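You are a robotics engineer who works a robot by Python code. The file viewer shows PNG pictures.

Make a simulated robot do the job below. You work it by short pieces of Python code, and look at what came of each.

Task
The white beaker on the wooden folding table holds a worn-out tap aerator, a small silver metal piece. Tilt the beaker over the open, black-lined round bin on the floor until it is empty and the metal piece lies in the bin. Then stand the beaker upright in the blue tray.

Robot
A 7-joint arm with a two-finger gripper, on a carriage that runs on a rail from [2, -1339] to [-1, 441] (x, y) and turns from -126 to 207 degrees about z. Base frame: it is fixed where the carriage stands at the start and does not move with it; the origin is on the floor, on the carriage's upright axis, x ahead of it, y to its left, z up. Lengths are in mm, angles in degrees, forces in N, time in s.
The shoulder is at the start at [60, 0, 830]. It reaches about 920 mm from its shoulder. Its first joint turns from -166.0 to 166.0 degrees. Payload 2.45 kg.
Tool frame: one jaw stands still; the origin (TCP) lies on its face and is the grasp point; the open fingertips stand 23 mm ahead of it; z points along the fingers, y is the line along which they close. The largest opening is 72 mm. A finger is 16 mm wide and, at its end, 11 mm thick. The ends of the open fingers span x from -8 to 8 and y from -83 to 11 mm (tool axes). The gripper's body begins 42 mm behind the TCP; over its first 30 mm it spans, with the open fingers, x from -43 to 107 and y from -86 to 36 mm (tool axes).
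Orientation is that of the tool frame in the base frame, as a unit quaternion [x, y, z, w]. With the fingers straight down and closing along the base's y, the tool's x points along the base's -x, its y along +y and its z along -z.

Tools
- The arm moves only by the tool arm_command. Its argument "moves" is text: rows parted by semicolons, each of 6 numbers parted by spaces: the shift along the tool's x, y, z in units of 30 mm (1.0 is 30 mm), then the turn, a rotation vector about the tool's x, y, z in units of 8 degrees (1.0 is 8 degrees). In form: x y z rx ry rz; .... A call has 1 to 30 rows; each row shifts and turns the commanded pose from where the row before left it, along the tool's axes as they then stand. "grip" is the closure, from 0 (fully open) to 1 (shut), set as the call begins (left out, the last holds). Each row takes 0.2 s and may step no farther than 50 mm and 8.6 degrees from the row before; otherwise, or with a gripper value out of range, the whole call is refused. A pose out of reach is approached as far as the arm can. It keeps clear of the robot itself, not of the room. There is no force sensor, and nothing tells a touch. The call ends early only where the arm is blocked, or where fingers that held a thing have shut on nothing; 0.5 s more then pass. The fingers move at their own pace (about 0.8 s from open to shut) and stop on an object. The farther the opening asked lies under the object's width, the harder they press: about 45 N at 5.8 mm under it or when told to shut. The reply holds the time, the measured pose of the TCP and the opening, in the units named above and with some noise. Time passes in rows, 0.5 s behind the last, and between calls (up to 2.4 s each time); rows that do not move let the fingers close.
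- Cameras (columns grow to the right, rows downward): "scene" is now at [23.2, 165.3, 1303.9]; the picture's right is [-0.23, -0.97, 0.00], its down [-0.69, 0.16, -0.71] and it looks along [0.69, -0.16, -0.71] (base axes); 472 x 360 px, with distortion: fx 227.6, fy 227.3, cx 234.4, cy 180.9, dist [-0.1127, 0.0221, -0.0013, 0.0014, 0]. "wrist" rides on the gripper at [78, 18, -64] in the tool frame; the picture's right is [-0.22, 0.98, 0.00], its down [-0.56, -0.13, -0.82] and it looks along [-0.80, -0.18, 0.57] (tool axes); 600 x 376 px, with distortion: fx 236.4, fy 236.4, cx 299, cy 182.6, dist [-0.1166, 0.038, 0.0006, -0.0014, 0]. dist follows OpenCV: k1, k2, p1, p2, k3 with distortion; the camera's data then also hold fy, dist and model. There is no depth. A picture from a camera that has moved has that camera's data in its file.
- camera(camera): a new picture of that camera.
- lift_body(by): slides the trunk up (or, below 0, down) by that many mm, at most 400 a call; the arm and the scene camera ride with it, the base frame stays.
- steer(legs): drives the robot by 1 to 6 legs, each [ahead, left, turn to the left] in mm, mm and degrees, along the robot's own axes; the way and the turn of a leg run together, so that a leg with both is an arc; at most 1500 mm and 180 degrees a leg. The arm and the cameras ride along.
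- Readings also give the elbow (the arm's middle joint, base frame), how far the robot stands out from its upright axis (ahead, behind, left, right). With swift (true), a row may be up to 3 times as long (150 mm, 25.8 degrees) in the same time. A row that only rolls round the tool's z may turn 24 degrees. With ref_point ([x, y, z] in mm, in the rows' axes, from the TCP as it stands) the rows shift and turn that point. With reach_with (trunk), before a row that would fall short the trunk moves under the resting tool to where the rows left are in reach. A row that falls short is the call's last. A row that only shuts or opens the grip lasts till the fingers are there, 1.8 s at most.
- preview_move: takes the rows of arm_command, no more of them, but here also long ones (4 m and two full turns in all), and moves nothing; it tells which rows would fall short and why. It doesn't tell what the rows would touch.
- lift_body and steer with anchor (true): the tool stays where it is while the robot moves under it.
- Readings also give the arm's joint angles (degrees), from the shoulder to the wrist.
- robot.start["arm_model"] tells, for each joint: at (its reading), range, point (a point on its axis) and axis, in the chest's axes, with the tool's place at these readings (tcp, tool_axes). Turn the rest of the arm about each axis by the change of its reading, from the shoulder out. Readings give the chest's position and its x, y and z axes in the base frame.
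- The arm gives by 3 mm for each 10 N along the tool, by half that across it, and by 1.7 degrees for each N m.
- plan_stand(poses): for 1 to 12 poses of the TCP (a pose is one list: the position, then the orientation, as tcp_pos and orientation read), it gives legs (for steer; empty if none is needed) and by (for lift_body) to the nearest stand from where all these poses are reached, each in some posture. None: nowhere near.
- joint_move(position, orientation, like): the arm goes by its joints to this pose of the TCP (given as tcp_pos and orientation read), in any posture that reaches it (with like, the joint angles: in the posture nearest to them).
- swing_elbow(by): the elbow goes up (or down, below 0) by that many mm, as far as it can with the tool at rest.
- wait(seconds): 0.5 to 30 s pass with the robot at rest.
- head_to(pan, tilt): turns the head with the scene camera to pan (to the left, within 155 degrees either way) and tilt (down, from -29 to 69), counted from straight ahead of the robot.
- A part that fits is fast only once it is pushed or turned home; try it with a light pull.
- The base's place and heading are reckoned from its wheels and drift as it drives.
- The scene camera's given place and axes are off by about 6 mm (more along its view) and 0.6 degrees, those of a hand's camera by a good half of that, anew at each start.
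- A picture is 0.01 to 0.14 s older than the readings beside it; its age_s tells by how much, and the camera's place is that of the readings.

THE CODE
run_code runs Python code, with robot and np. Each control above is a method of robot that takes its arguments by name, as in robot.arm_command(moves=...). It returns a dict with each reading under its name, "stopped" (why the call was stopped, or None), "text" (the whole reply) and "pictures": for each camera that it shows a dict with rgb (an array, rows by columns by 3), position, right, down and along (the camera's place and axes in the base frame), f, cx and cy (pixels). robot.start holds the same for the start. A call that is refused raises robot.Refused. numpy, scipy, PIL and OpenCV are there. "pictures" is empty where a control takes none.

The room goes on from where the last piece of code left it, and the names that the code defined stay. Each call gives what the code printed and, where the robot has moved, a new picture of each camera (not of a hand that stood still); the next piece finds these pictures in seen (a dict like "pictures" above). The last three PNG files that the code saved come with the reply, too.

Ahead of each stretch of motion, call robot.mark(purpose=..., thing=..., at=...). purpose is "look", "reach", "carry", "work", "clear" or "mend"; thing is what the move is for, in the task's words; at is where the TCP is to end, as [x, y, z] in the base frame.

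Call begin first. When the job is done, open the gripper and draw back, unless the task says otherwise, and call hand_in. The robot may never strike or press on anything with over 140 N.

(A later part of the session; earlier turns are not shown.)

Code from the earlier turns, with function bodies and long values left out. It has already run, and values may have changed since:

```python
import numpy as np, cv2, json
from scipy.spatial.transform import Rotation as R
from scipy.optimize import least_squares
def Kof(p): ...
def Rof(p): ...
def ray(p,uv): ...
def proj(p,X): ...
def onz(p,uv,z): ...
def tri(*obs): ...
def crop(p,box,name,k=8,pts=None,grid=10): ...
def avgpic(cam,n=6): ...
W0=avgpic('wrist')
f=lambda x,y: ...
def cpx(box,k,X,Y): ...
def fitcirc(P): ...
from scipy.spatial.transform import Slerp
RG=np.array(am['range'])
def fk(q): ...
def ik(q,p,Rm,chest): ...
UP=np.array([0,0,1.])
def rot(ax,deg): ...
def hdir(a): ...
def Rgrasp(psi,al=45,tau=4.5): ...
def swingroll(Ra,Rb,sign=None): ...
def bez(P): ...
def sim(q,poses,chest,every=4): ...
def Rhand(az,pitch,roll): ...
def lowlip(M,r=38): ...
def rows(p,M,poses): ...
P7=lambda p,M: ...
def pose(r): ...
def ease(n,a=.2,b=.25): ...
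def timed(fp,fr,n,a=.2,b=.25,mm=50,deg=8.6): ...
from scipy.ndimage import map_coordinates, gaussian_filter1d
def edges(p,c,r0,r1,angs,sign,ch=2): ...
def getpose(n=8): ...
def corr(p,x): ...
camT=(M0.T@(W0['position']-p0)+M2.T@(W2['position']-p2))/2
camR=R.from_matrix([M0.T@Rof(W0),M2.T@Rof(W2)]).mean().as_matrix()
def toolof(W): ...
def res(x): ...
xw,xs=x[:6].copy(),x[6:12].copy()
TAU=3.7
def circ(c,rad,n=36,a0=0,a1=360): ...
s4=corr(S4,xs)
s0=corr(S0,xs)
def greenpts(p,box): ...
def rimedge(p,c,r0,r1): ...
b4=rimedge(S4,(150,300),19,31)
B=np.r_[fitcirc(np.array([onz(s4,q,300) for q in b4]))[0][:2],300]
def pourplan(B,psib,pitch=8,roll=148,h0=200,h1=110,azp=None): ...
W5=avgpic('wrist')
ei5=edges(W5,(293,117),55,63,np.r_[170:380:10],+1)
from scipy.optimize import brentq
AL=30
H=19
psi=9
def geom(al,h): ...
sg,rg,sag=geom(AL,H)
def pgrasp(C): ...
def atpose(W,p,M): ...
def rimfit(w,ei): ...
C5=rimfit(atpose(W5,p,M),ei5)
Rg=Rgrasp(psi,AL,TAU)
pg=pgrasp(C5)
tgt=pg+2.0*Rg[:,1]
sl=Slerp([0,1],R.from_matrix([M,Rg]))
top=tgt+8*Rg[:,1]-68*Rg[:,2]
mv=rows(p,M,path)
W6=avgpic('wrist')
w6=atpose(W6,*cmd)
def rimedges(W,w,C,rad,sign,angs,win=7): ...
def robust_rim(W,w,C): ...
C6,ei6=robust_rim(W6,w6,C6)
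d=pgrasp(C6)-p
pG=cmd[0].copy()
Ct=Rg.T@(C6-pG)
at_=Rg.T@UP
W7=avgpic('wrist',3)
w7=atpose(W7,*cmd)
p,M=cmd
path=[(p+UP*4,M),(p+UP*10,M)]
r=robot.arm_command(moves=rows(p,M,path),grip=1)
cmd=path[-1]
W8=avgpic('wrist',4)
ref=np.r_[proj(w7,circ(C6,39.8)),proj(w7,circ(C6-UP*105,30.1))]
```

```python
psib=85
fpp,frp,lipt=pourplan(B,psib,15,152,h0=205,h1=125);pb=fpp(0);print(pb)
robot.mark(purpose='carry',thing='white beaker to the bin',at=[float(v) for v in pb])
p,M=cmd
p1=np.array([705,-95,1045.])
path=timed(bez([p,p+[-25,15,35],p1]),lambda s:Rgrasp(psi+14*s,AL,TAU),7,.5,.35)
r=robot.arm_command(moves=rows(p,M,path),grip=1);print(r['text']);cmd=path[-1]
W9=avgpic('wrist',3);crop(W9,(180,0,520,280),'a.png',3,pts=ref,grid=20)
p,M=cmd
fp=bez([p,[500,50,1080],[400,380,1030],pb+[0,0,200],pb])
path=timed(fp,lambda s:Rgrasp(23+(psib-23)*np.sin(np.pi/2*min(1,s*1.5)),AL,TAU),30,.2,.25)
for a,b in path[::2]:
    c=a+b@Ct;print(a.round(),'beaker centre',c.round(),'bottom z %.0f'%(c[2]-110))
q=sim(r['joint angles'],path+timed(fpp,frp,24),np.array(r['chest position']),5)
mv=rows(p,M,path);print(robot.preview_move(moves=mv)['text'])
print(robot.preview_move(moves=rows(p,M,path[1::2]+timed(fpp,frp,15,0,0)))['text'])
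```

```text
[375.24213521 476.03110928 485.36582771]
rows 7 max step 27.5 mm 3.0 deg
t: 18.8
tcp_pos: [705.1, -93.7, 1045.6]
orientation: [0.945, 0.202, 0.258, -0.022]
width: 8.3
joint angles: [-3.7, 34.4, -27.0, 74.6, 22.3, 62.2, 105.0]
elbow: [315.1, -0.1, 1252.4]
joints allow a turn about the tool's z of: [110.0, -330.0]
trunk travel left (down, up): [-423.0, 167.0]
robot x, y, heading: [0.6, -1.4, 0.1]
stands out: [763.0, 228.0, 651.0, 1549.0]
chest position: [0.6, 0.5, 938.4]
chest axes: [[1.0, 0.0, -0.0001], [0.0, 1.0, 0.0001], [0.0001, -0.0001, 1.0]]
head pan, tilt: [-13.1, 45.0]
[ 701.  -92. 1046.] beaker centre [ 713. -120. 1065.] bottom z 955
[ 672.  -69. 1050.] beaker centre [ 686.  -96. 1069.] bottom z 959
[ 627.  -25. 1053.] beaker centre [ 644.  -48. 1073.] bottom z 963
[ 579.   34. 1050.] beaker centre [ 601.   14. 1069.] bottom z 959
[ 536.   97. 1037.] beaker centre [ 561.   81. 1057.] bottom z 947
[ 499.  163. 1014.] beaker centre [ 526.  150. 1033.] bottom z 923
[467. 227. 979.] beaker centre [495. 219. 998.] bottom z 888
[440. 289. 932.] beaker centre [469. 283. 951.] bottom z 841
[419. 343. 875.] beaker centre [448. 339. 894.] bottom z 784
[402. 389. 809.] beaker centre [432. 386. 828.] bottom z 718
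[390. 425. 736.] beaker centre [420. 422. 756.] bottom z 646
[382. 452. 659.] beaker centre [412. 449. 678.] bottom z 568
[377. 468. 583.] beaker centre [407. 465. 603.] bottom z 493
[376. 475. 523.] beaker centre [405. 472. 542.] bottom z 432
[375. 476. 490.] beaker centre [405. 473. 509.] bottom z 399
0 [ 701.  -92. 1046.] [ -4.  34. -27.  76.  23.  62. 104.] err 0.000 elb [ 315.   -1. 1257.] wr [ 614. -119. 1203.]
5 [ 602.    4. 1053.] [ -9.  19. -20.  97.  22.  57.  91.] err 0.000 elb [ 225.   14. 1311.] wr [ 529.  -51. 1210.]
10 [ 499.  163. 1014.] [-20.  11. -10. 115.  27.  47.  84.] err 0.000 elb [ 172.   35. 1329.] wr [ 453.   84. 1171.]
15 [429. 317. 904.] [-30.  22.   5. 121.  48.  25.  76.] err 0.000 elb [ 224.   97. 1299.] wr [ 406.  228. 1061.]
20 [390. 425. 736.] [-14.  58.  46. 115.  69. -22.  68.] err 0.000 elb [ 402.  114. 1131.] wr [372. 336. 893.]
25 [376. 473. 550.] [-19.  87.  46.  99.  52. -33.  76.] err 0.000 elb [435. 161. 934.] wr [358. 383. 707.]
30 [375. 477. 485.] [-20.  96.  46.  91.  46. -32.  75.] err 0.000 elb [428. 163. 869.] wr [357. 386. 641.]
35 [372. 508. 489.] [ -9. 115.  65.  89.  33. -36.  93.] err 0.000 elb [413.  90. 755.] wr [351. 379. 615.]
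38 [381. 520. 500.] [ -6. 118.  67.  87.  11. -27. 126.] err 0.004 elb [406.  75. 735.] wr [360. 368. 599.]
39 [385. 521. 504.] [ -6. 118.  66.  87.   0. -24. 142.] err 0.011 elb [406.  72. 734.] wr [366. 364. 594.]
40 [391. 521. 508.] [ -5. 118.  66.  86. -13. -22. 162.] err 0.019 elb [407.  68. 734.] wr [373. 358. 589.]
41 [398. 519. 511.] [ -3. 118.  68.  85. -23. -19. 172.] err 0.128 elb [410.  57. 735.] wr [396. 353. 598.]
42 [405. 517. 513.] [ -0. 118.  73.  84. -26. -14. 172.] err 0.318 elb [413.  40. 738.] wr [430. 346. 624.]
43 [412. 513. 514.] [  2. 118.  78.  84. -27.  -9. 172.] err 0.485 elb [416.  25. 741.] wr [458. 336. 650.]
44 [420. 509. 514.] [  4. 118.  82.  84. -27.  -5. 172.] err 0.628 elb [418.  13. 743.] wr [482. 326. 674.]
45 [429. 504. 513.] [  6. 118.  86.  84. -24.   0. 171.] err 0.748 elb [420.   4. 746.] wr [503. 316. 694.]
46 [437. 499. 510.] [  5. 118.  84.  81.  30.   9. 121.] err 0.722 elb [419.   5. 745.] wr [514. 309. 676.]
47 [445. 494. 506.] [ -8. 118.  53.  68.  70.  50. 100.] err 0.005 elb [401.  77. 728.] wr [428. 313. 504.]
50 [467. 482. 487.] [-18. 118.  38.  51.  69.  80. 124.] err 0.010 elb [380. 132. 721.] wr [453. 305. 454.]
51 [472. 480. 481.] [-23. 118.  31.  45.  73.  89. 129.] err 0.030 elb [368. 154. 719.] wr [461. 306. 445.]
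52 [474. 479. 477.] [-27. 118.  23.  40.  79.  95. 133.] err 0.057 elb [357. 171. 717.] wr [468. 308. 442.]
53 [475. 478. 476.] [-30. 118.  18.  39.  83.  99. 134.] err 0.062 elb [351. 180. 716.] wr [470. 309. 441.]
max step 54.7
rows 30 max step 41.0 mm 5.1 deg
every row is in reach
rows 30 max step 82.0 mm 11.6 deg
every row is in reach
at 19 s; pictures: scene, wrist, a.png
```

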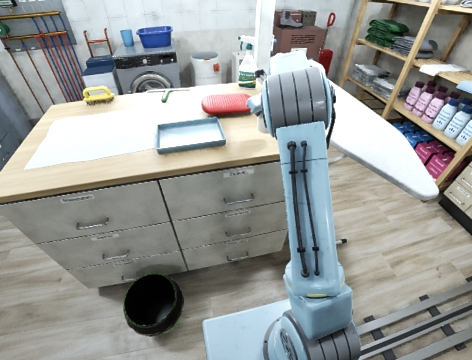

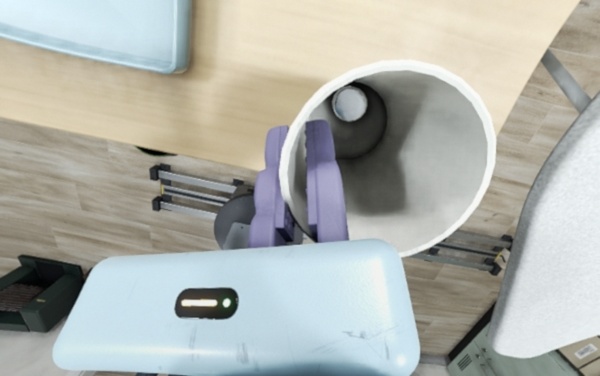

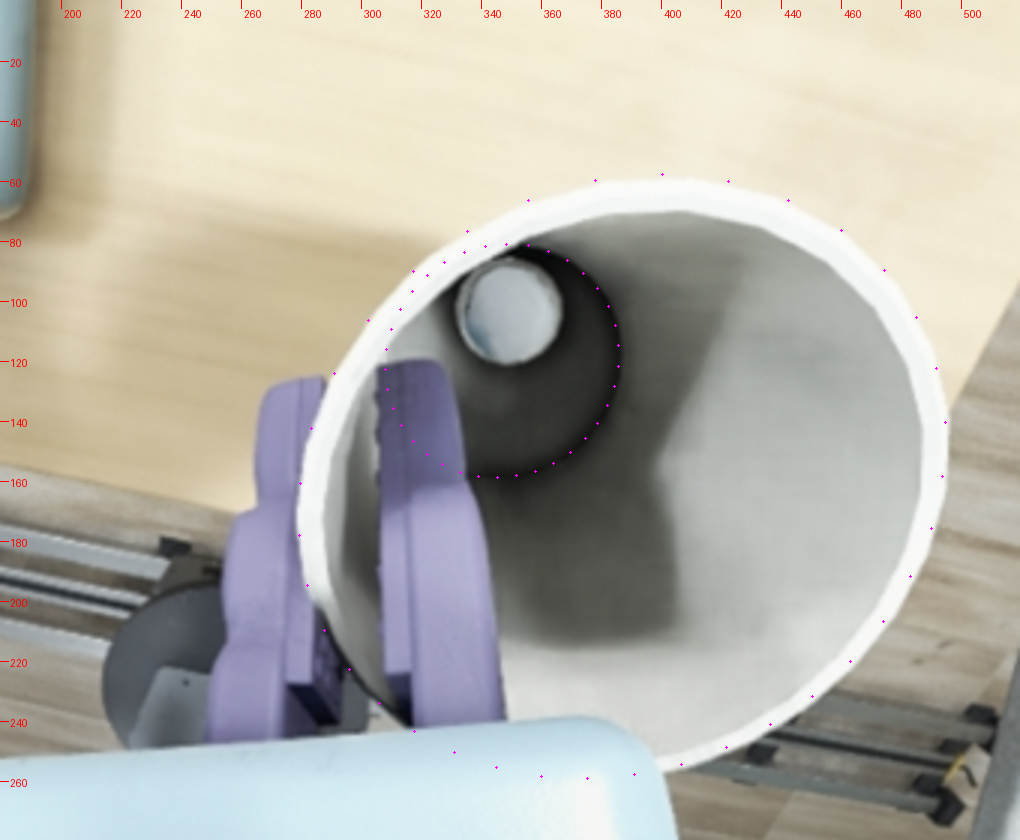

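```python
def ik(q,p,Rm,chest):
    q=np.array(q,float);Wt=np.diag([1,1,.05,1,1,1,1.]);q[2]*=.97
    for it in range(100):
        P,M,pts,axs=fk(q)
        e=np.r_[(p-chest-P)/300,R.from_matrix(Rm@M.T).as_rotvec()]
        if np.linalg.norm(e)<1e-4:break
        J=np.array([np.r_[np.cross(axs[i],P-pts[i])/300,axs[i]] for i in range(7)]).T
        dq=Wt@J.T@np.linalg.solve(J@Wt@J.T+1e-3*np.eye(6),e)
        q=np.clip(q+np.degrees(dq),RG[:,0],RG[:,1])
    return q,np.linalg.norm(e),pts+chest
p,M=cmd
for psib in (85,105):
    fpp,frp,lipt=pourplan(B,psib,15,152,h0=205,h1=125,azp=80);pb=fpp(0)
    fp=bez([p,[500,50,1080],[400,380,1030],pb+[0,0,200],pb])
    path=timed(fp,lambda s:Rgrasp(23+(psib-23)*np.sin(np.pi/2*min(1,s*1.5)),AL,TAU),30,.2,.25)
    q=sim(r['joint angles'],path+timed(fpp,frp,24),np.array(r['chest position']),4)
    mv=rows(p,M,path);print(robot.preview_move(moves=mv)['text'])
    print(robot.preview_move(moves=rows(p,M,path[1::2]+timed(fpp,frp,15,0,0)))['text'])
```

```text
0 [ 701.  -92. 1046.] [ -3.  34. -26.  76.  22.  61. 104.] err 0.000 elb [ 314.   -2. 1257.] wr [ 614. -119. 1203.]
4 [ 627.  -25. 1053.] [ -8.  22. -23.  92.  23.  58.  93.] err 0.000 elb [ 247.   12. 1301.] wr [ 549.  -73. 1210.]
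8 [ 536.   97. 1037.] [-20.  13. -20. 109.  25.  53.  84.] err 0.000 elb [ 181.   31. 1327.] wr [ 479.   26. 1194.]
12 [467. 228. 979.] [-35.  14. -17. 119.  37.  42.  78.] err 0.000 elb [ 176.   69. 1323.] wr [ 432.  143. 1136.]
16 [419. 343. 874.] [-48.  27. -14. 121.  66.  30.  59.] err 0.000 elb [ 215.  156. 1282.] wr [ 399.  254. 1031.]
20 [391. 426. 736.] [-56.  47. -11. 115. 105.  28.  28.] err 0.000 elb [ 250.  263. 1186.] wr [373. 336. 893.]
24 [379. 469. 583.] [-60.  69. -11. 102. 125.  33.  12.] err 0.000 elb [ 265.  335. 1049.] wr [361. 379. 740.]
28 [377. 477. 490.] [-60.  82. -10.  91. 130.  34.   8.] err 0.000 elb [273. 348. 959.] wr [359. 387. 647.]
32 [374. 488. 484.] [-59.  83.  -8.  90. 135.  39.  12.] err 0.000 elb [275. 347. 947.] wr [353. 386. 632.]
36 [376. 515. 492.] [-57.  86.  -6.  88. 136.  56.  30.] err 0.000 elb [285. 341. 926.] wr [350. 379. 609.]
40 [394. 523. 507.] [-53.  89.  -4.  86. 130.  74.  52.] err 0.000 elb [306. 324. 904.] wr [364. 362. 585.]
44 [422. 510. 514.] [-47.  95.  -3.  80. 120.  91.  76.] err 0.000 elb [333. 295. 866.] wr [390. 335. 547.]
48 [455. 488. 500.] [-42. 105.  -2.  65. 109. 106. 103.] err 0.000 elb [347. 254. 798.] wr [423. 310. 486.]
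52 [475. 476. 477.] [-39. 116.  -1.  45. 106. 111. 128.] err 0.000 elb [332. 219. 726.] wr [444. 303. 432.]
53 [476. 476. 476.] [-39. 117.  -1.  44. 106. 111. 130.] err 0.000 elb [330. 216. 722.] wr [445. 303. 429.]
max step 10.5
rows 30 max step 41.0 mm 5.1 deg
every row is in reach
rows 30 max step 82.0 mm 11.7 deg
every row is in reach
0 [ 701.  -92. 1046.] [ -3.  34. -26.  76.  23.  62. 104.] err 0.000 elb [ 315.   -2. 1257.] wr [ 614. -120. 1203.]
4 [ 633.  -32. 1053.] [ -6.  24. -23.  90.  23.  62.  88.] err 0.000 elb [ 257.    8. 1296.] wr [ 558.  -84. 1210.]
8 [ 547.   79. 1041.] [-16.  15. -20. 105.  24.  62.  72.] err 0.000 elb [ 199.   27. 1321.] wr [ 501.    1. 1198.]
12 [477. 205. 990.] [-30.  16. -17. 114.  30.  56.  61.] err 0.000 elb [ 191.   62. 1320.] wr [ 463.  115. 1147.]
16 [427. 324. 888.] [-43.  28. -14. 117.  49.  46.  47.] err 0.000 elb [ 229.  143. 1281.] wr [ 435.  234. 1045.]
20 [398. 409. 745.] [-50.  47. -11. 112.  78.  38.  27.] err 0.000 elb [ 272.  245. 1187.] wr [412. 318. 902.]
24 [386. 450. 586.] [-54.  69. -10. 100.  99.  37.  11.] err 0.000 elb [ 298.  313. 1050.] wr [400. 360. 743.]
28 [385. 457. 490.] [-53.  82.  -8.  89. 104.  37.   7.] err 0.000 elb [307. 324. 957.] wr [398. 367. 647.]
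32 [377. 469. 483.] [-53.  84.  -7.  89. 112.  42.   9.] err 0.000 elb [307. 325. 945.] wr [388. 365. 632.]
36 [371. 500. 488.] [-53.  87.  -5.  88. 121.  57.  25.] err 0.000 elb [307. 325. 924.] wr [372. 362. 606.]
40 [386. 517. 504.] [-51.  90.  -4.  85. 120.  74.  48.] err 0.000 elb [319. 313. 901.] wr [377. 353. 582.]
44 [417. 510. 513.] [-46.  95.  -2.  79. 114.  91.  74.] err 0.000 elb [340. 288. 865.] wr [399. 332. 547.]
48 [453. 489. 500.] [-41. 105.  -1.  65. 106. 106. 102.] err 0.000 elb [350. 251. 798.] wr [427. 310. 487.]
52 [475. 476. 477.] [-39. 116.  -1.  45. 105. 110. 128.] err 0.000 elb [333. 217. 726.] wr [445. 303. 432.]
53 [476. 476. 476.] [-39. 117.  -1.  44. 105. 110. 130.] err 0.000 elb [331. 215. 721.] wr [445. 303. 429.]
max step 7.8
rows 30 max step 42.3 mm 6.2 deg
every row is in reach
rows 30 max step 84.6 mm 12.3 deg
every row is in reach
at 19 s; pictures: scene, wrist
```

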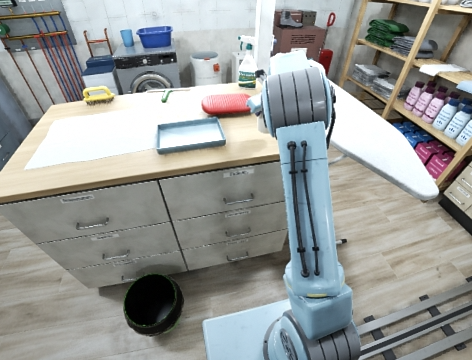

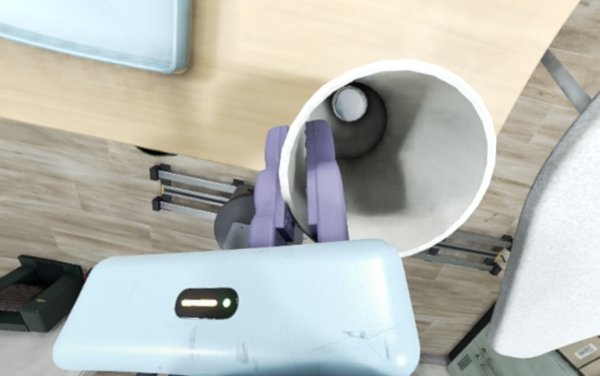

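```python
robot.mark(purpose='carry',thing='white beaker to the bin',at=[float(v) for v in pb])
r=robot.arm_command(moves=mv,grip=1);print(r['text']);cmd=path[-1];print(cmd[0])
W10=avgpic('wrist',5);S10=avgpic('scene',5);w10=corr(W10,xw);s10=corr(S10,xs)
crop(W10,(0,0,600,376),'a.png',3,pts=np.r_[ref,proj(w10,circ(B,121,72))],grid=20)
crop(S10,(60,200,260,360),'b.png',6,pts=proj(s10,circ(B,121)))
```

```text
t: 25.1
tcp_pos: [384.5, 456.7, 483.3]
orientation: [0.581, 0.771, 0.18, -0.186]
width: 8.3
joint angles: [-22.3, 90.8, 35.9, 87.9, 52.9, -9.7, 45.5]
elbow: [425.0, 172.9, 902.0]
joints allow a turn about the tool's z of: [160.0, -360.0]
trunk travel left (down, up): [-423.0, 167.0]
robot x, y, heading: [0.6, -1.4, 0.1]
stands out: [501.0, 228.0, 651.0, 1549.0]
chest position: [-0.1, 0.1, 940.0]
chest axes: [[1.0, 0.0, -0.0001], [0.0, 1.0, -0.0001], [0.0001, 0.0001, 1.0]]
head pan, tilt: [-13.1, 45.0]
[384.53138527 457.40419876 485.36582771]
at 25 s; pictures: scene, wrist, a.png, b.png
```

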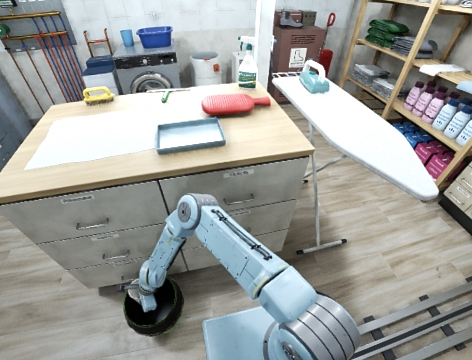

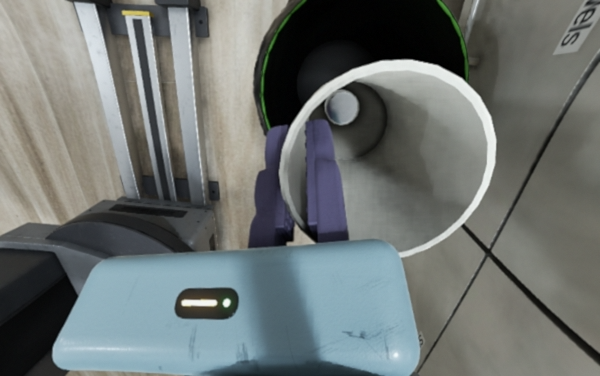

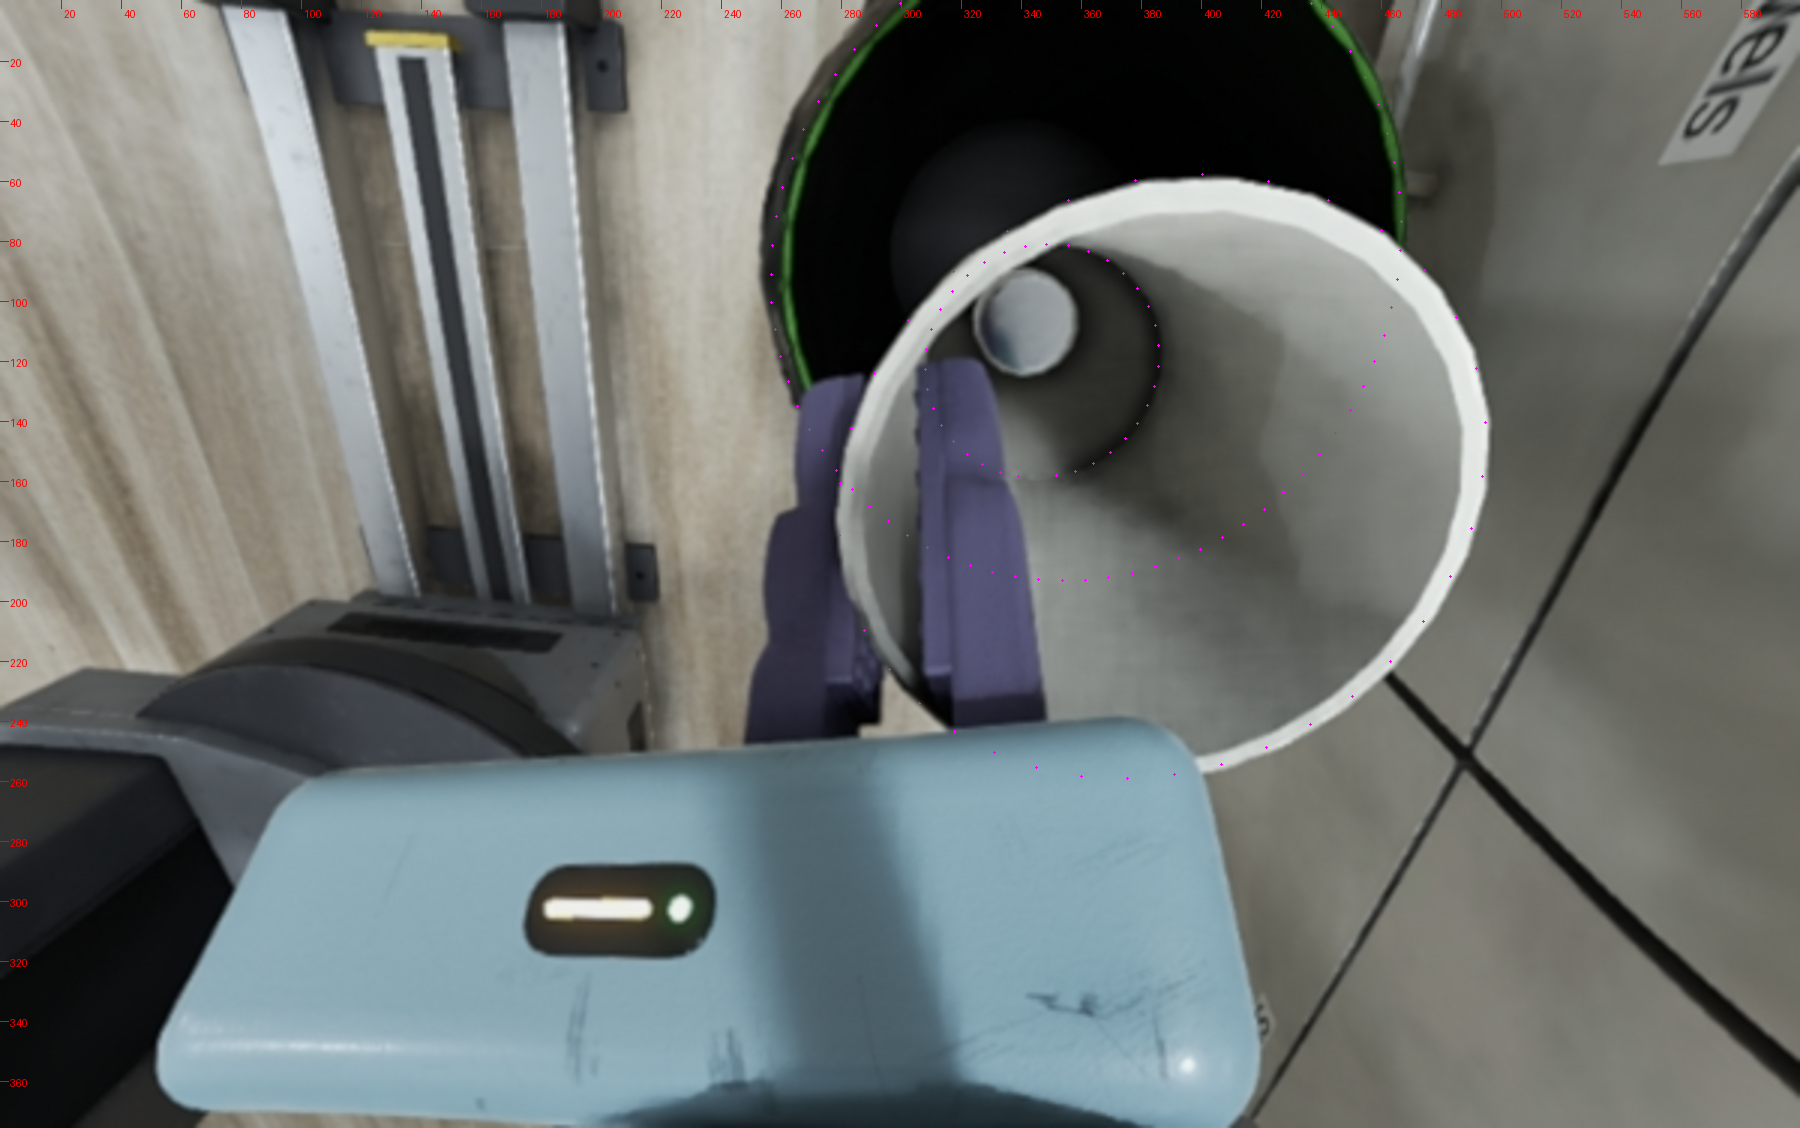

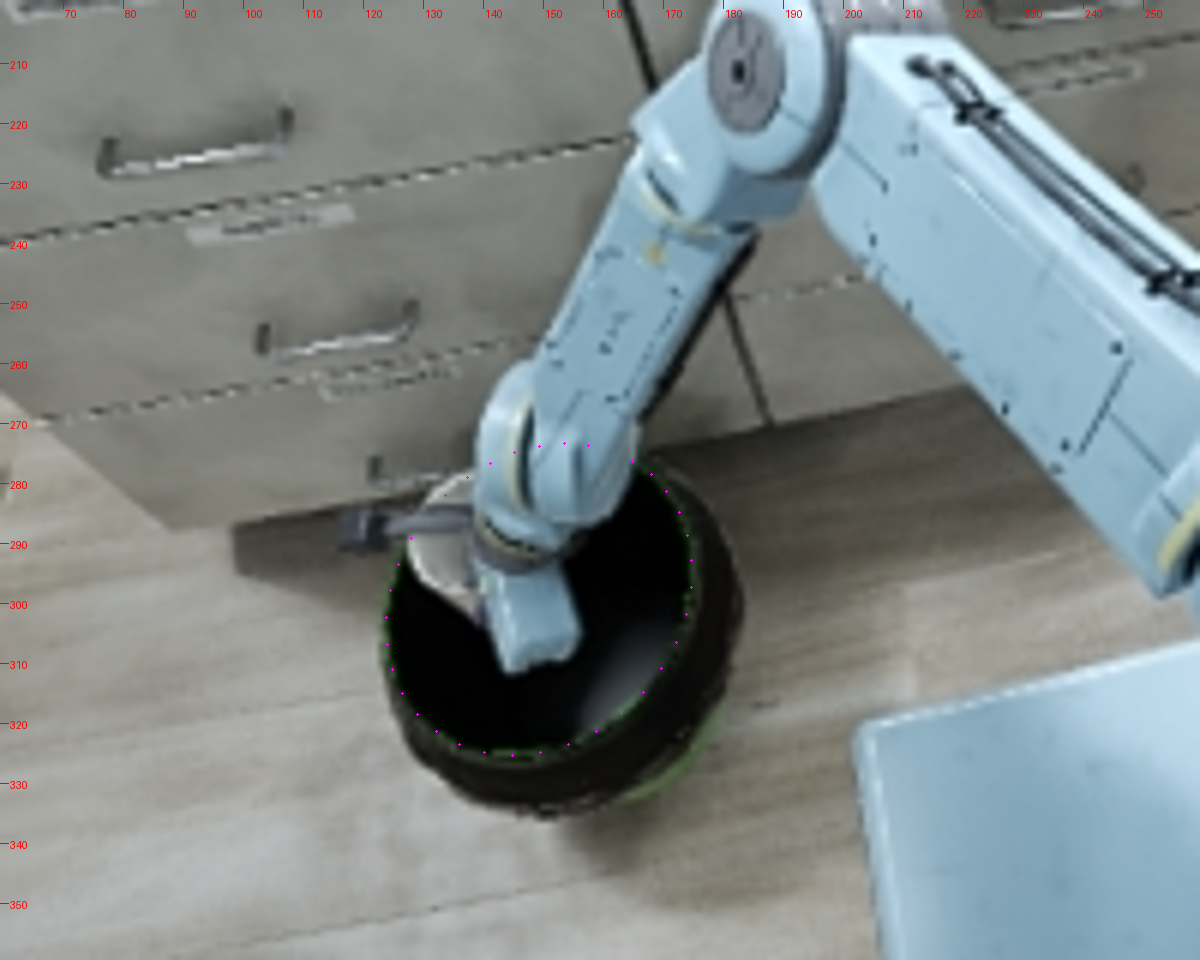

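```python
gp=[f(*q) for q in [(905,8),(845,78),(803,160),(787,250),(790,330),(803,378),(1322,5),(1365,65),(1392,140),(1402,210)]]
for z in (280,290,300,310): print(z,fitcirc(np.array([onz(w10,q,z) for q in gp])),fitcirc(np.array([onz(s4,q,z) for q in b4])))
B=np.array([446,474,295.])
def boxd(P,lo,hi): return np.linalg.norm(np.maximum(0,np.maximum(np.array(lo)-P,P-np.array(hi))),axis=1).min()
def fall(p,M,v):
    a=M@at_;l=p+lowlip(M,26);g=-UP+a*a[2];g/=np.linalg.norm(g);u=a+g*.065
    t=np.arange(0,.3,.002)[:,None];P=l+u*v*t-UP*4905*t**2
    T=(P-p)@M;i=np.argmax(P[:,2]<B[2])
    return 'v%d: hand %.0f, off centre %s'%(v,boxd(T,[-43,-86,-110],[107,36,-42]),(P[i,:2]-B[:2]).round())
p,M=cmd
def pour2(az,pit,rol,h1,back=30):
    fr=swingroll(M,Rhand(az,pit,rol),+1);Mx=fr(.88);lt=Mx.T@lowlip(Mx,37);a=Mx@at_
    La=p+M@lt;Lb=B-a*[1,1,0]*back+UP*h1
    return (lambda s:La+(Lb-La)*np.sin(np.pi/2*s)-fr(s)@lt),fr
for az,pit,rol,h1 in ((80,15,152,130),(80,20,135,140),(85,22,130,145)):
    fpp,frp=pour2(az,pit,rol,h1);print('---',az,pit,rol,h1)
    for s in (.75,.88,1):
        print('tilt %.0f'%np.degrees(np.arccos((frp(s)@at_)[2])),[fall(fpp(s),frp(s),v) for v in (200,500,800)])
    print(robot.preview_move(moves=rows(p,M,timed(fpp,frp,28,.15,.4)))['text'])
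```

```text
280 (array([449.1, 473.8, 126.4]), np.float64(0.5)) (array([449.5, 477.4, 123.3]), np.float64(1.3))
290 (array([446.8, 474.5, 122.3]), np.float64(0.5)) (array([445.7, 474.6, 122.3]), np.float64(1.2))
300 (array([444.6, 475.2, 118.1]), np.float64(0.5)) (array([441.9, 471.8, 121.2]), np.float64(1.2))
310 (array([442.4, 475.9, 113.9]), np.float64(0.5)) (array([438.1, 469. , 120.1]), np.float64(1.2))
--- 80 15 152 130
tilt 100 ['v200: hand 36, off centre [ -5. -11.]', 'v500: hand 32, off centre [ 11. -54.]', 'v800: hand 29, off centre [ 26. -94.]']
tilt 118 ['v200: hand 36, off centre [ 1. -6.]', 'v500: hand 30, off centre [  9. -40.]', 'v800: hand 26, off centre [ 16. -68.]']
tilt 133 ['v200: hand 30, off centre [ 8. -0.]', 'v500: hand 22, off centre [ 10. -25.]', 'v800: hand 18, off centre [ 11. -44.]']
rows 28 max step 9.3 mm 8.2 deg
would fall short: row 13, 14, 15, 16, 17, 18, 19, 20, 21, 22, 23, 26 (row 13: joint 2, 7 at its end (1 is at the shoulder); short by 6.0 mm and 8.0 degrees; another posture of the arm reaches the last pose; with reach_with the robot looks for a place from which the rows are in reach)
--- 80 20 135 140
tilt 97 ['v200: hand 35, off centre [ -2. -12.]', 'v500: hand 31, off centre [ 17. -57.]', 'v800: hand 29, off centre [ 34. -99.]']
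tilt 116 ['v200: hand 36, off centre [ 2. -7.]', 'v500: hand 31, off centre [ 15. -43.]', 'v800: hand 29, off centre [ 25. -73.]']
tilt 132 ['v200: hand 34, off centre [ 7. -0.]', 'v500: hand 29, off centre [ 14. -27.]', 'v800: hand 26, off centre [ 19. -47.]']
rows 28 max step 8.8 mm 7.6 deg
would fall short: row 13, 14, 15, 16, 17, 18, 19, 20, 21, 22, 23, 25 (row 13: joint 2, 7 at its end (1 is at the shoulder); short by 6.0 mm and 8.0 degrees; another posture of the arm reaches the last pose; with reach_with the robot looks for a place from which the rows are in reach)
--- 85 22 130 145
tilt 97 ['v200: hand 34, off centre [ -1. -12.]', 'v500: hand 31, off centre [ 22. -56.]', 'v800: hand 29, off centre [ 44. -99.]']
tilt 115 ['v200: hand 35, off centre [ 3. -7.]', 'v500: hand 31, off centre [ 20. -42.]', 'v800: hand 29, off centre [ 33. -71.]']
tilt 132 ['v200: hand 34, off centre [ 7. -0.]', 'v500: hand 30, off centre [ 17. -26.]', 'v800: hand 27, off centre [ 25. -45.]']
rows 28 max step 8.5 mm 7.4 deg
would fall short: row 13, 14, 15, 16, 17, 18, 19, 20, 21, 22, 23, 25 (row 13: joint 2, 7 at its end (1 is at the shoulder); short by 6.0 mm and 7.0 degrees; another posture of the arm reaches the last pose; with reach_with the robot looks for a place from which the rows are in reach)
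at 25 s; pictures: scene, wrist
```

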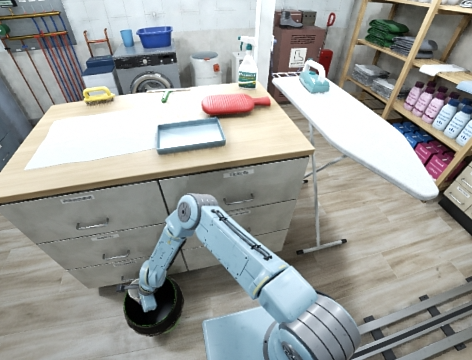

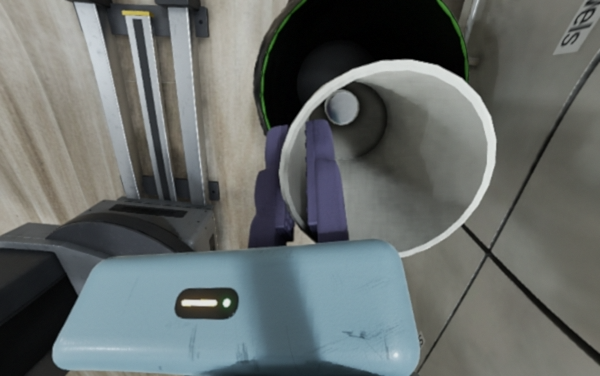

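```python
qn=np.array(r['joint angles']);chest=np.array(r['chest position'])
for j6 in (-9.7,10,30,60):
    q=qn.copy();q[5]=j6;z=fk(q)[1][:,2];print(j6,np.degrees(np.arctan2(z[1],z[0])).round(),np.degrees(np.arcsin(z[2])).round())
z=M[:,2];az0=np.degrees(np.arctan2(z[1],z[0]));pit0=np.degrees(np.arcsin(z[2]));D=Rhand(az0,pit0,0).T@M;rol0=np.degrees(np.arctan2(D[1,0],D[0,0]));print(az0,pit0,rol0)
def pour3(azm,az,pit,rol,h1,back=35):
    fa=bez([[az0],[azm],[az]])
    fr=lambda s:Rhand(fa(s)[0],pit0+(pit-pit0)*s,rol0+(rol-rol0)*s)
    Mx=fr(.88);lt=Mx.T@lowlip(Mx,37);a=Mx@at_
    La=p+M@lt;Lb=B-a*[1,1,0]*back+UP*h1
    return (lambda s:La+(Lb-La)*np.sin(np.pi/2*s)-fr(s)@lt),fr
import io,contextlib
def quiet(fn,*a):
    with contextlib.redirect_stdout(io.StringIO()): return fn(*a)
for azm,az in ((100,100),(120,90),(120,105),(140,90),(140,105)):
    fpp,frp=pour3(azm,az,17,142,135)
    pa=timed(fpp,frp,30,.15,.3)
    print(azm,az,'wrist end',(pa[-1][0]-181*pa[-1][1][:,2]).round(),robot.preview_move(moves=rows(p,M,pa))['text'])
```

```text
-9.7 99.0 -60.0
10 117.0 -47.0
30 125.0 -31.0
60 127.0 -5.0
98.62233663150586 -59.793789905434906 -7.369395296387382
rows 30 max step 7.6 mm 6.7 deg
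100 100 wrist end [496. 324. 433.] would fall short: row 27, 28 (row 27: joint 2 at its end (1 is at the shoulder); short by 4.0 mm and 3.0 degrees; the last pose is in reach with the trunk moved by -100.0 mm; with reach_with the robot looks for a place from which the rows are in reach)
rows 30 max step 7.5 mm 6.5 deg
120 90 wrist end [466. 316. 433.] every row is in reach
rows 30 max step 7.4 mm 6.4 deg
120 105 wrist end [508. 328. 433.] would fall short: row 25, 26, 27, 28 (row 25: joint 2 at its end (1 is at the shoulder); short by 3.0 mm and 2.0 degrees; the last pose is in reach with the trunk moved by -150.0 mm; with reach_with the robot looks for a place from which the rows are in reach)
rows 30 max step 7.2 mm 6.4 deg
140 90 wrist end [464. 315. 433.] every row is in reach
rows 30 max step 7.2 mm 6.3 deg
140 105 wrist end [506. 326. 433.] would fall short: row 25, 26, 27, 28 (row 25: joint 2 at its end (1 is at the shoulder); short by 6.0 mm and 4.0 degrees; the last pose is in reach with the trunk moved by -150.0 mm; with reach_with the robot looks for a place from which the rows are in reach)
at 25 s; pictures: scene, wrist
```

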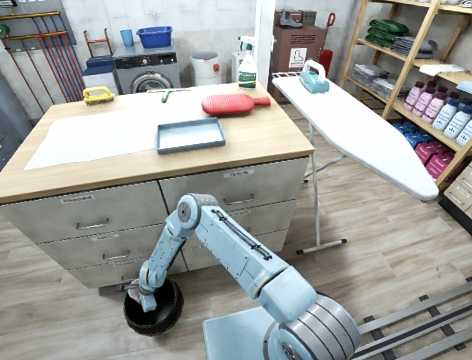

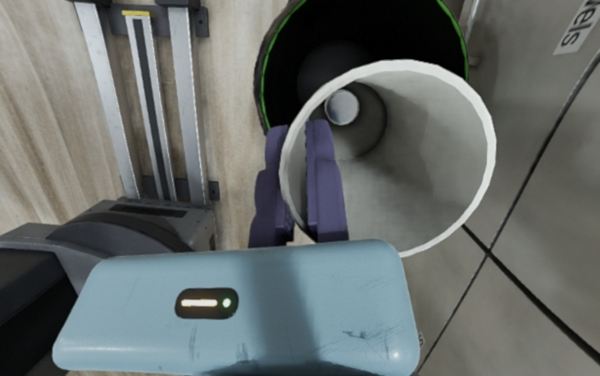

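```python
fpp,frp=pour3(130,87,17,142,135)
path=timed(fpp,frp,30,.15,.45);pourpath=[(p,M)]+path
for s in (.78,.88,1):
    print('tilt %.0f'%np.degrees(np.arccos((frp(s)@at_)[2])),[fall(fpp(s),frp(s),v) for v in (100,400,700)])
corn=np.array([[a,b,c] for a in (-43,107) for b in (-86,36) for c in (-42,-110)])
allp=np.concatenate([a+corn@b.T for a,b in path]);print('hand box',allp.min(0).round(),allp.max(0).round())
mv=rows(p,M,path);pv=robot.preview_move(moves=mv)['text'];print(pv)
if pv.startswith('every') and allp[:,0].max()<590 and allp[:,2].min()>320:
    robot.mark(purpose='work',thing='tilt the white beaker over the bin',at=[float(v) for v in path[-1][0]])
    r=robot.arm_command(moves=mv,grip=1);print(r['text']);cmd=path[-1];print(cmd[0])
    W11=avgpic('wrist',5);S11=avgpic('scene',6)
    crop(W11,(0,0,600,376),'a.png',3,pts=ref,grid=20)
    crop(S11,(100,240,220,350),'b.png',9)
```

```text
tilt 103 ['v100: hand 37, off centre [-9.  7.]', 'v400: hand 33, off centre [ 21. -28.]', 'v700: hand 30, off centre [ 48. -60.]']
tilt 117 ['v100: hand 37, off centre [-6. 10.]', 'v400: hand 32, off centre [ 14. -23.]', 'v700: hand 29, off centre [ 31. -51.]']
tilt 132 ['v100: hand 36, off centre [-2. 12.]', 'v400: hand 28, off centre [  7. -15.]', 'v700: hand 24, off centre [ 14. -37.]']
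hand box [278. 346. 352.] [598. 534. 662.]
rows 30 max step 7.4 mm 7.0 deg
every row is in reach
at 25 s; pictures: scene, wrist
```

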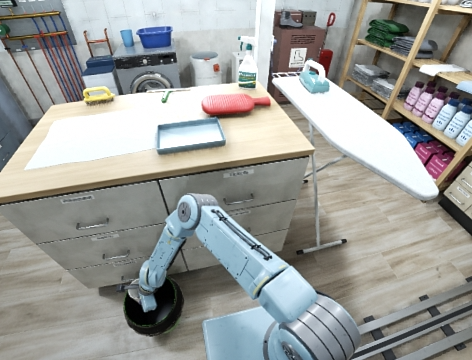

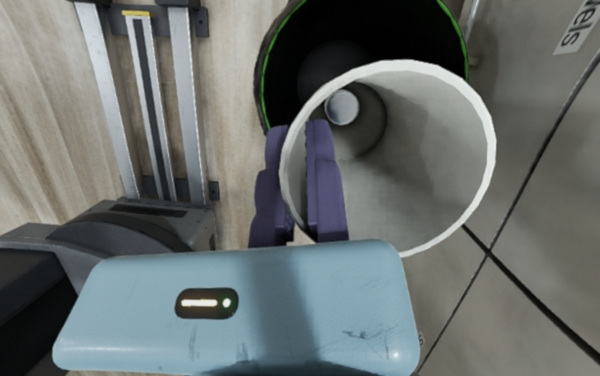

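```python
w0=corr(W0,xw)
print('handle bar',tri((s0,f(678,556)),(w0,f(1108,155))),tri((s0,f(760,543)),(w0,f(980,181))))
def onx(p,uv,x):
    o,d=ray(p,uv);return o+d*(x-o[0])/d[0]
print('left middle handle',[onx(s0,f(*q),615).round() for q in ((283,740),(358,731))])
corn=np.array([[a,b,c] for a in (-43,43) for b in (-86,36) for c in (-42,-110)]+[[115,b,c] for b in (-5,45) for c in (-42,-120)])
allp=np.concatenate([a+corn@b.T for a,b in path]);print('hand',allp.min(0).round(),allp.max(0).round(),allp[allp[:,0].argmax()].round())
```

```text
handle bar (array([614.1,  55.6, 689.5]), [array([-0.3, -0.2]), array([-0.4, -0.3])]) (array([621.4, -55.7, 680.2]), [array([-0., -0.]), array([-0., -0.])])
left middle handle [array([615., 650., 437.]), array([615., 543., 429.])]
hand [289. 346. 337.] [563. 543. 649.] [563. 410. 464.]
at 25 s; pictures: none, as the robot has not moved
```

```python
robot.mark(purpose='work',thing='tilt the white beaker over the bin',at=[float(v) for v in path[-1][0]])
r=robot.arm_command(moves=mv,grip=1);print(r['text']);cmd=path[-1];print(cmd[0],R.from_matrix(cmd[1]).as_quat())
W11=avgpic('wrist',5);S11=avgpic('scene',6)
crop(W11,(0,0,600,376),'a.png',3,pts=ref,grid=20)
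crop(S11,(100,240,220,350),'b.png',9)
```

```text
t: 31.4
tcp_pos: [465.5, 487.0, 485.9]
orientation: [-0.531, 0.272, 0.333, 0.73]
width: 8.3
joint angles: [-38.4, 117.9, -0.2, 38.5, 98.0, 110.7, 123.3]
elbow: [326.4, 213.8, 714.8]
joints allow a turn about the tool's z of: [50.0, -290.0]
trunk travel left (down, up): [-423.0, 167.0]
robot x, y, heading: [0.6, -1.4, 0.1]
stands out: [537.0, 228.0, 651.0, 1549.0]
chest position: [-0.1, 0.1, 939.6]
chest axes: [[1.0, 0.0, 0.0], [0.0, 1.0, -0.0001], [0.0, 0.0001, 1.0]]
head pan, tilt: [-13.1, 45.0]
[465.74681768 487.30375854 485.68697574] [-0.52761426  0.2746586   0.33335401  0.73147861]
at 31 s; pictures: scene, wrist, a.png, b.png
```

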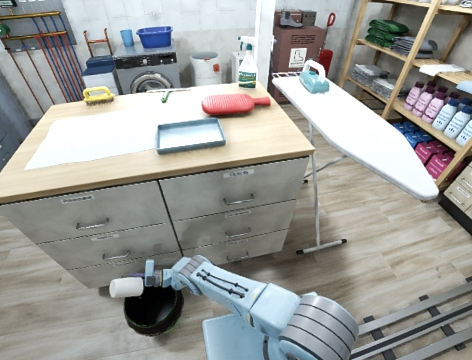

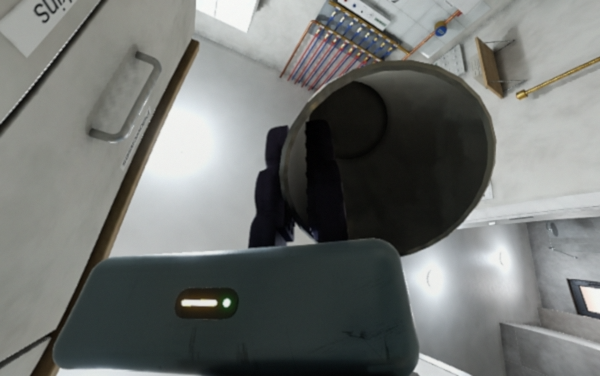

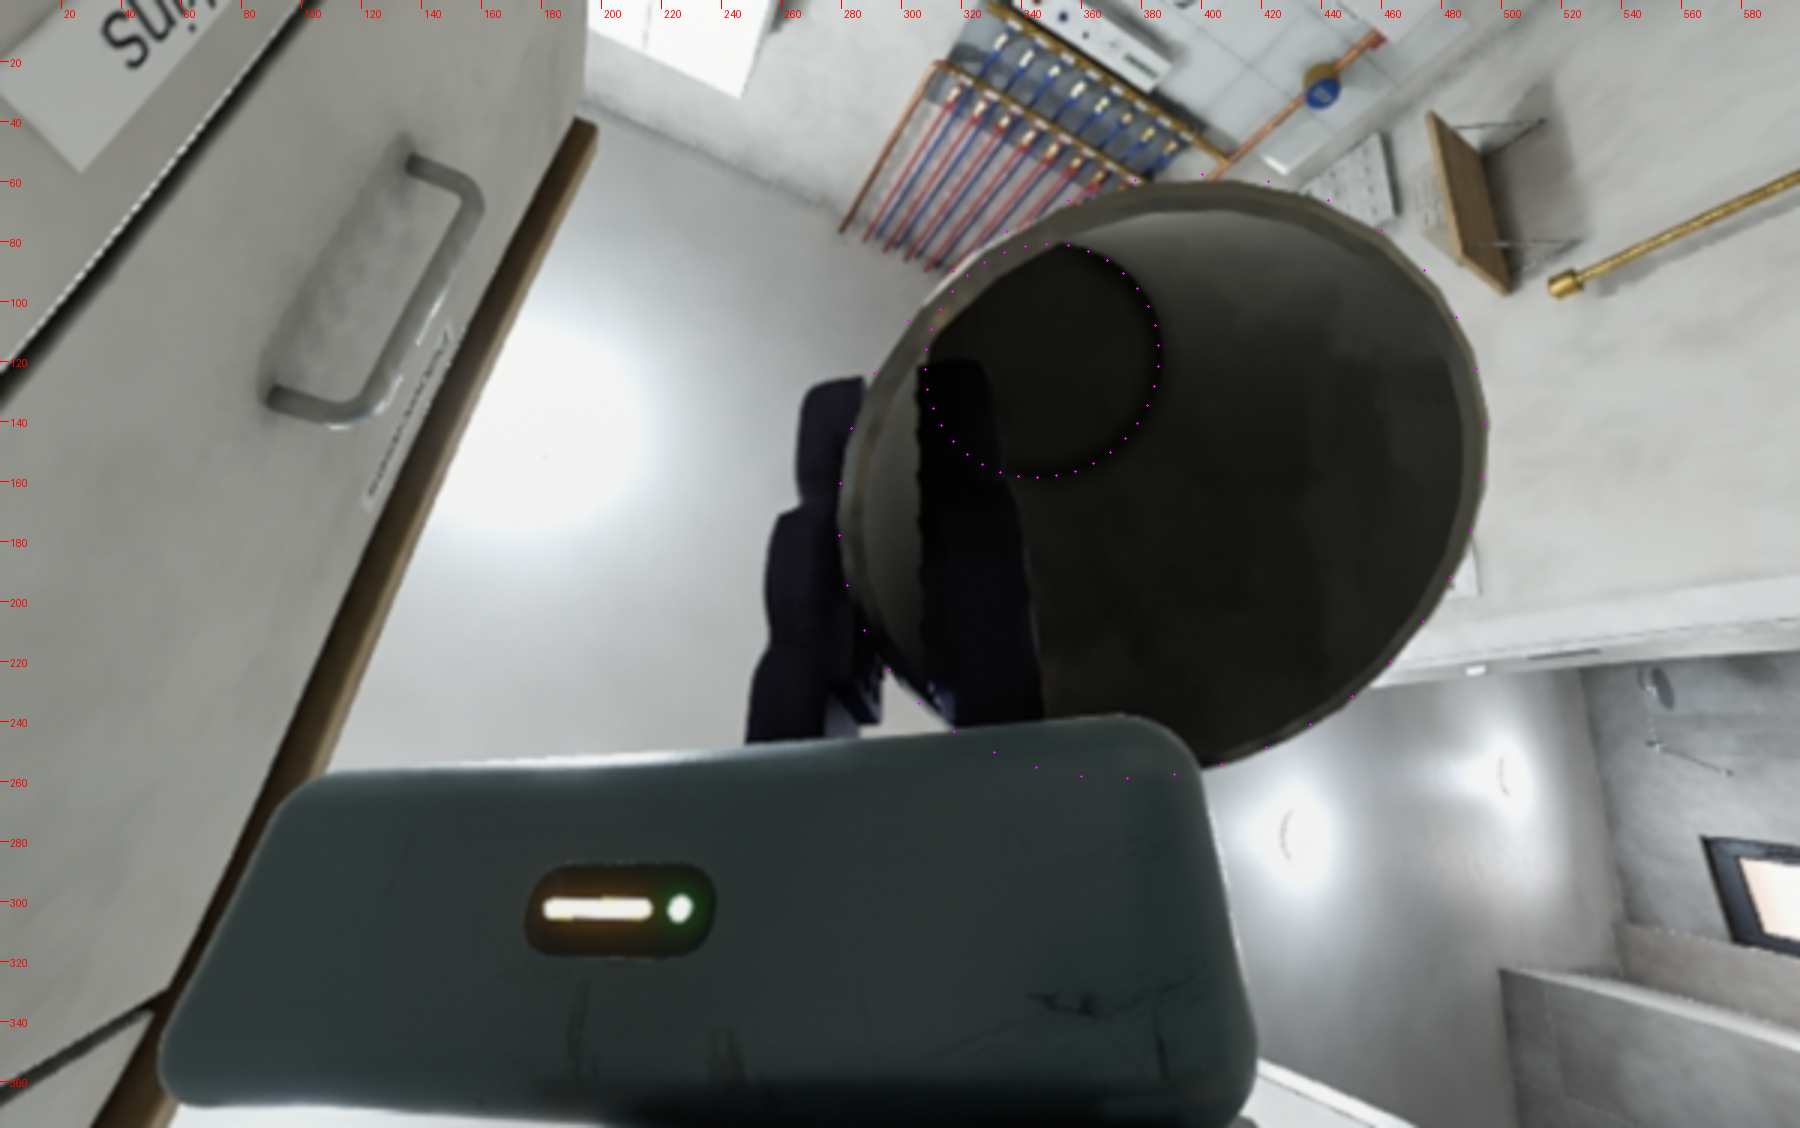

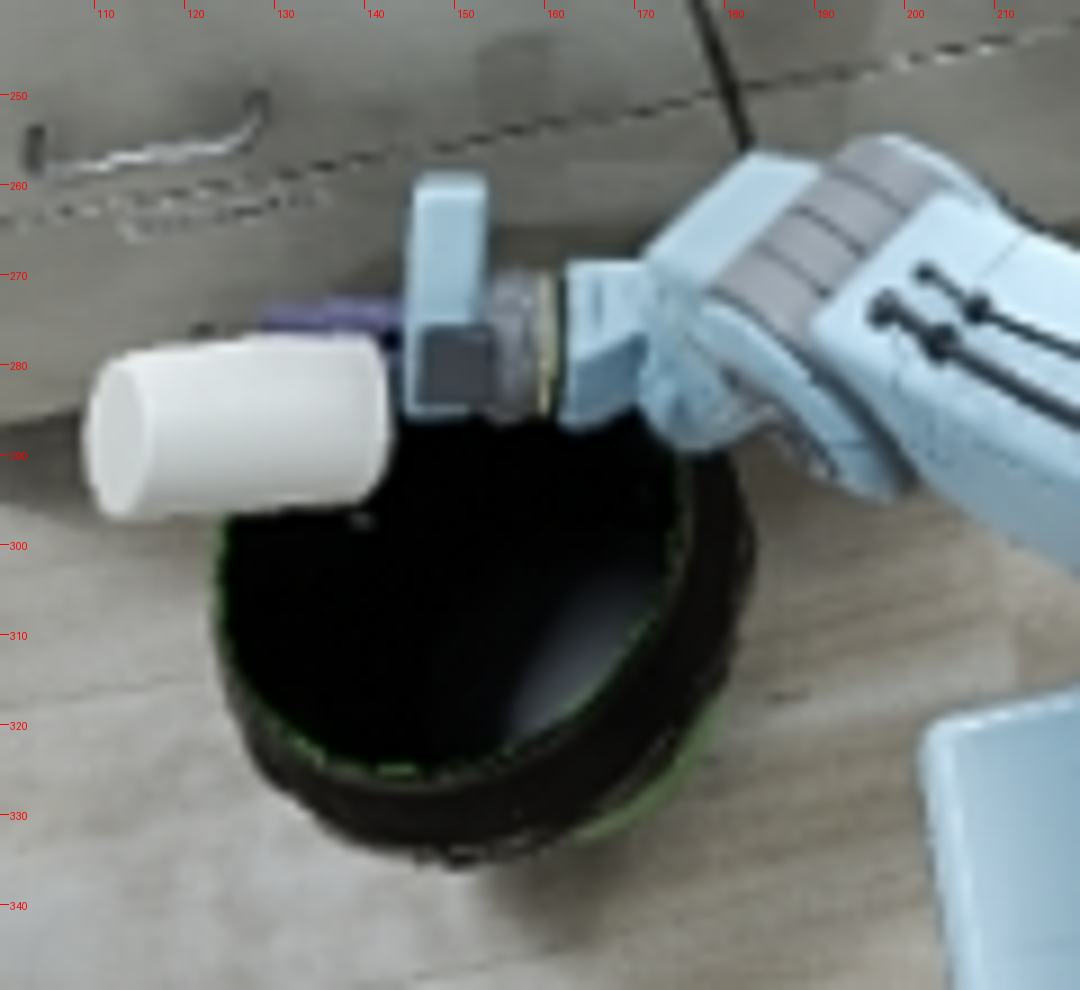

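```python
def gam(P,g=.45):
    q=dict(P);q['rgb']=(255*(P['rgb']/255.)**g).astype(np.uint8);return q
W12=avgpic('wrist',6);S12=avgpic('scene',10)
crop(gam(W12),(240,30,520,280),'a.png',4,grid=20)
crop(gam(S12),(100,240,220,350),'b.png',9,pts=proj(corr(S12,xs),circ(np.r_[B[:2],5],95)))
print([onz(corr(S12,xs),(139.7,297),z).round() for z in (10,100,200,300,400)])
```

```text
[array([567., 611.,  10.]), array([532., 582., 100.]), array([493., 550., 200.]), array([454., 518., 300.]), array([415., 486., 400.])]
at 31 s; pictures: a.png, b.png
```

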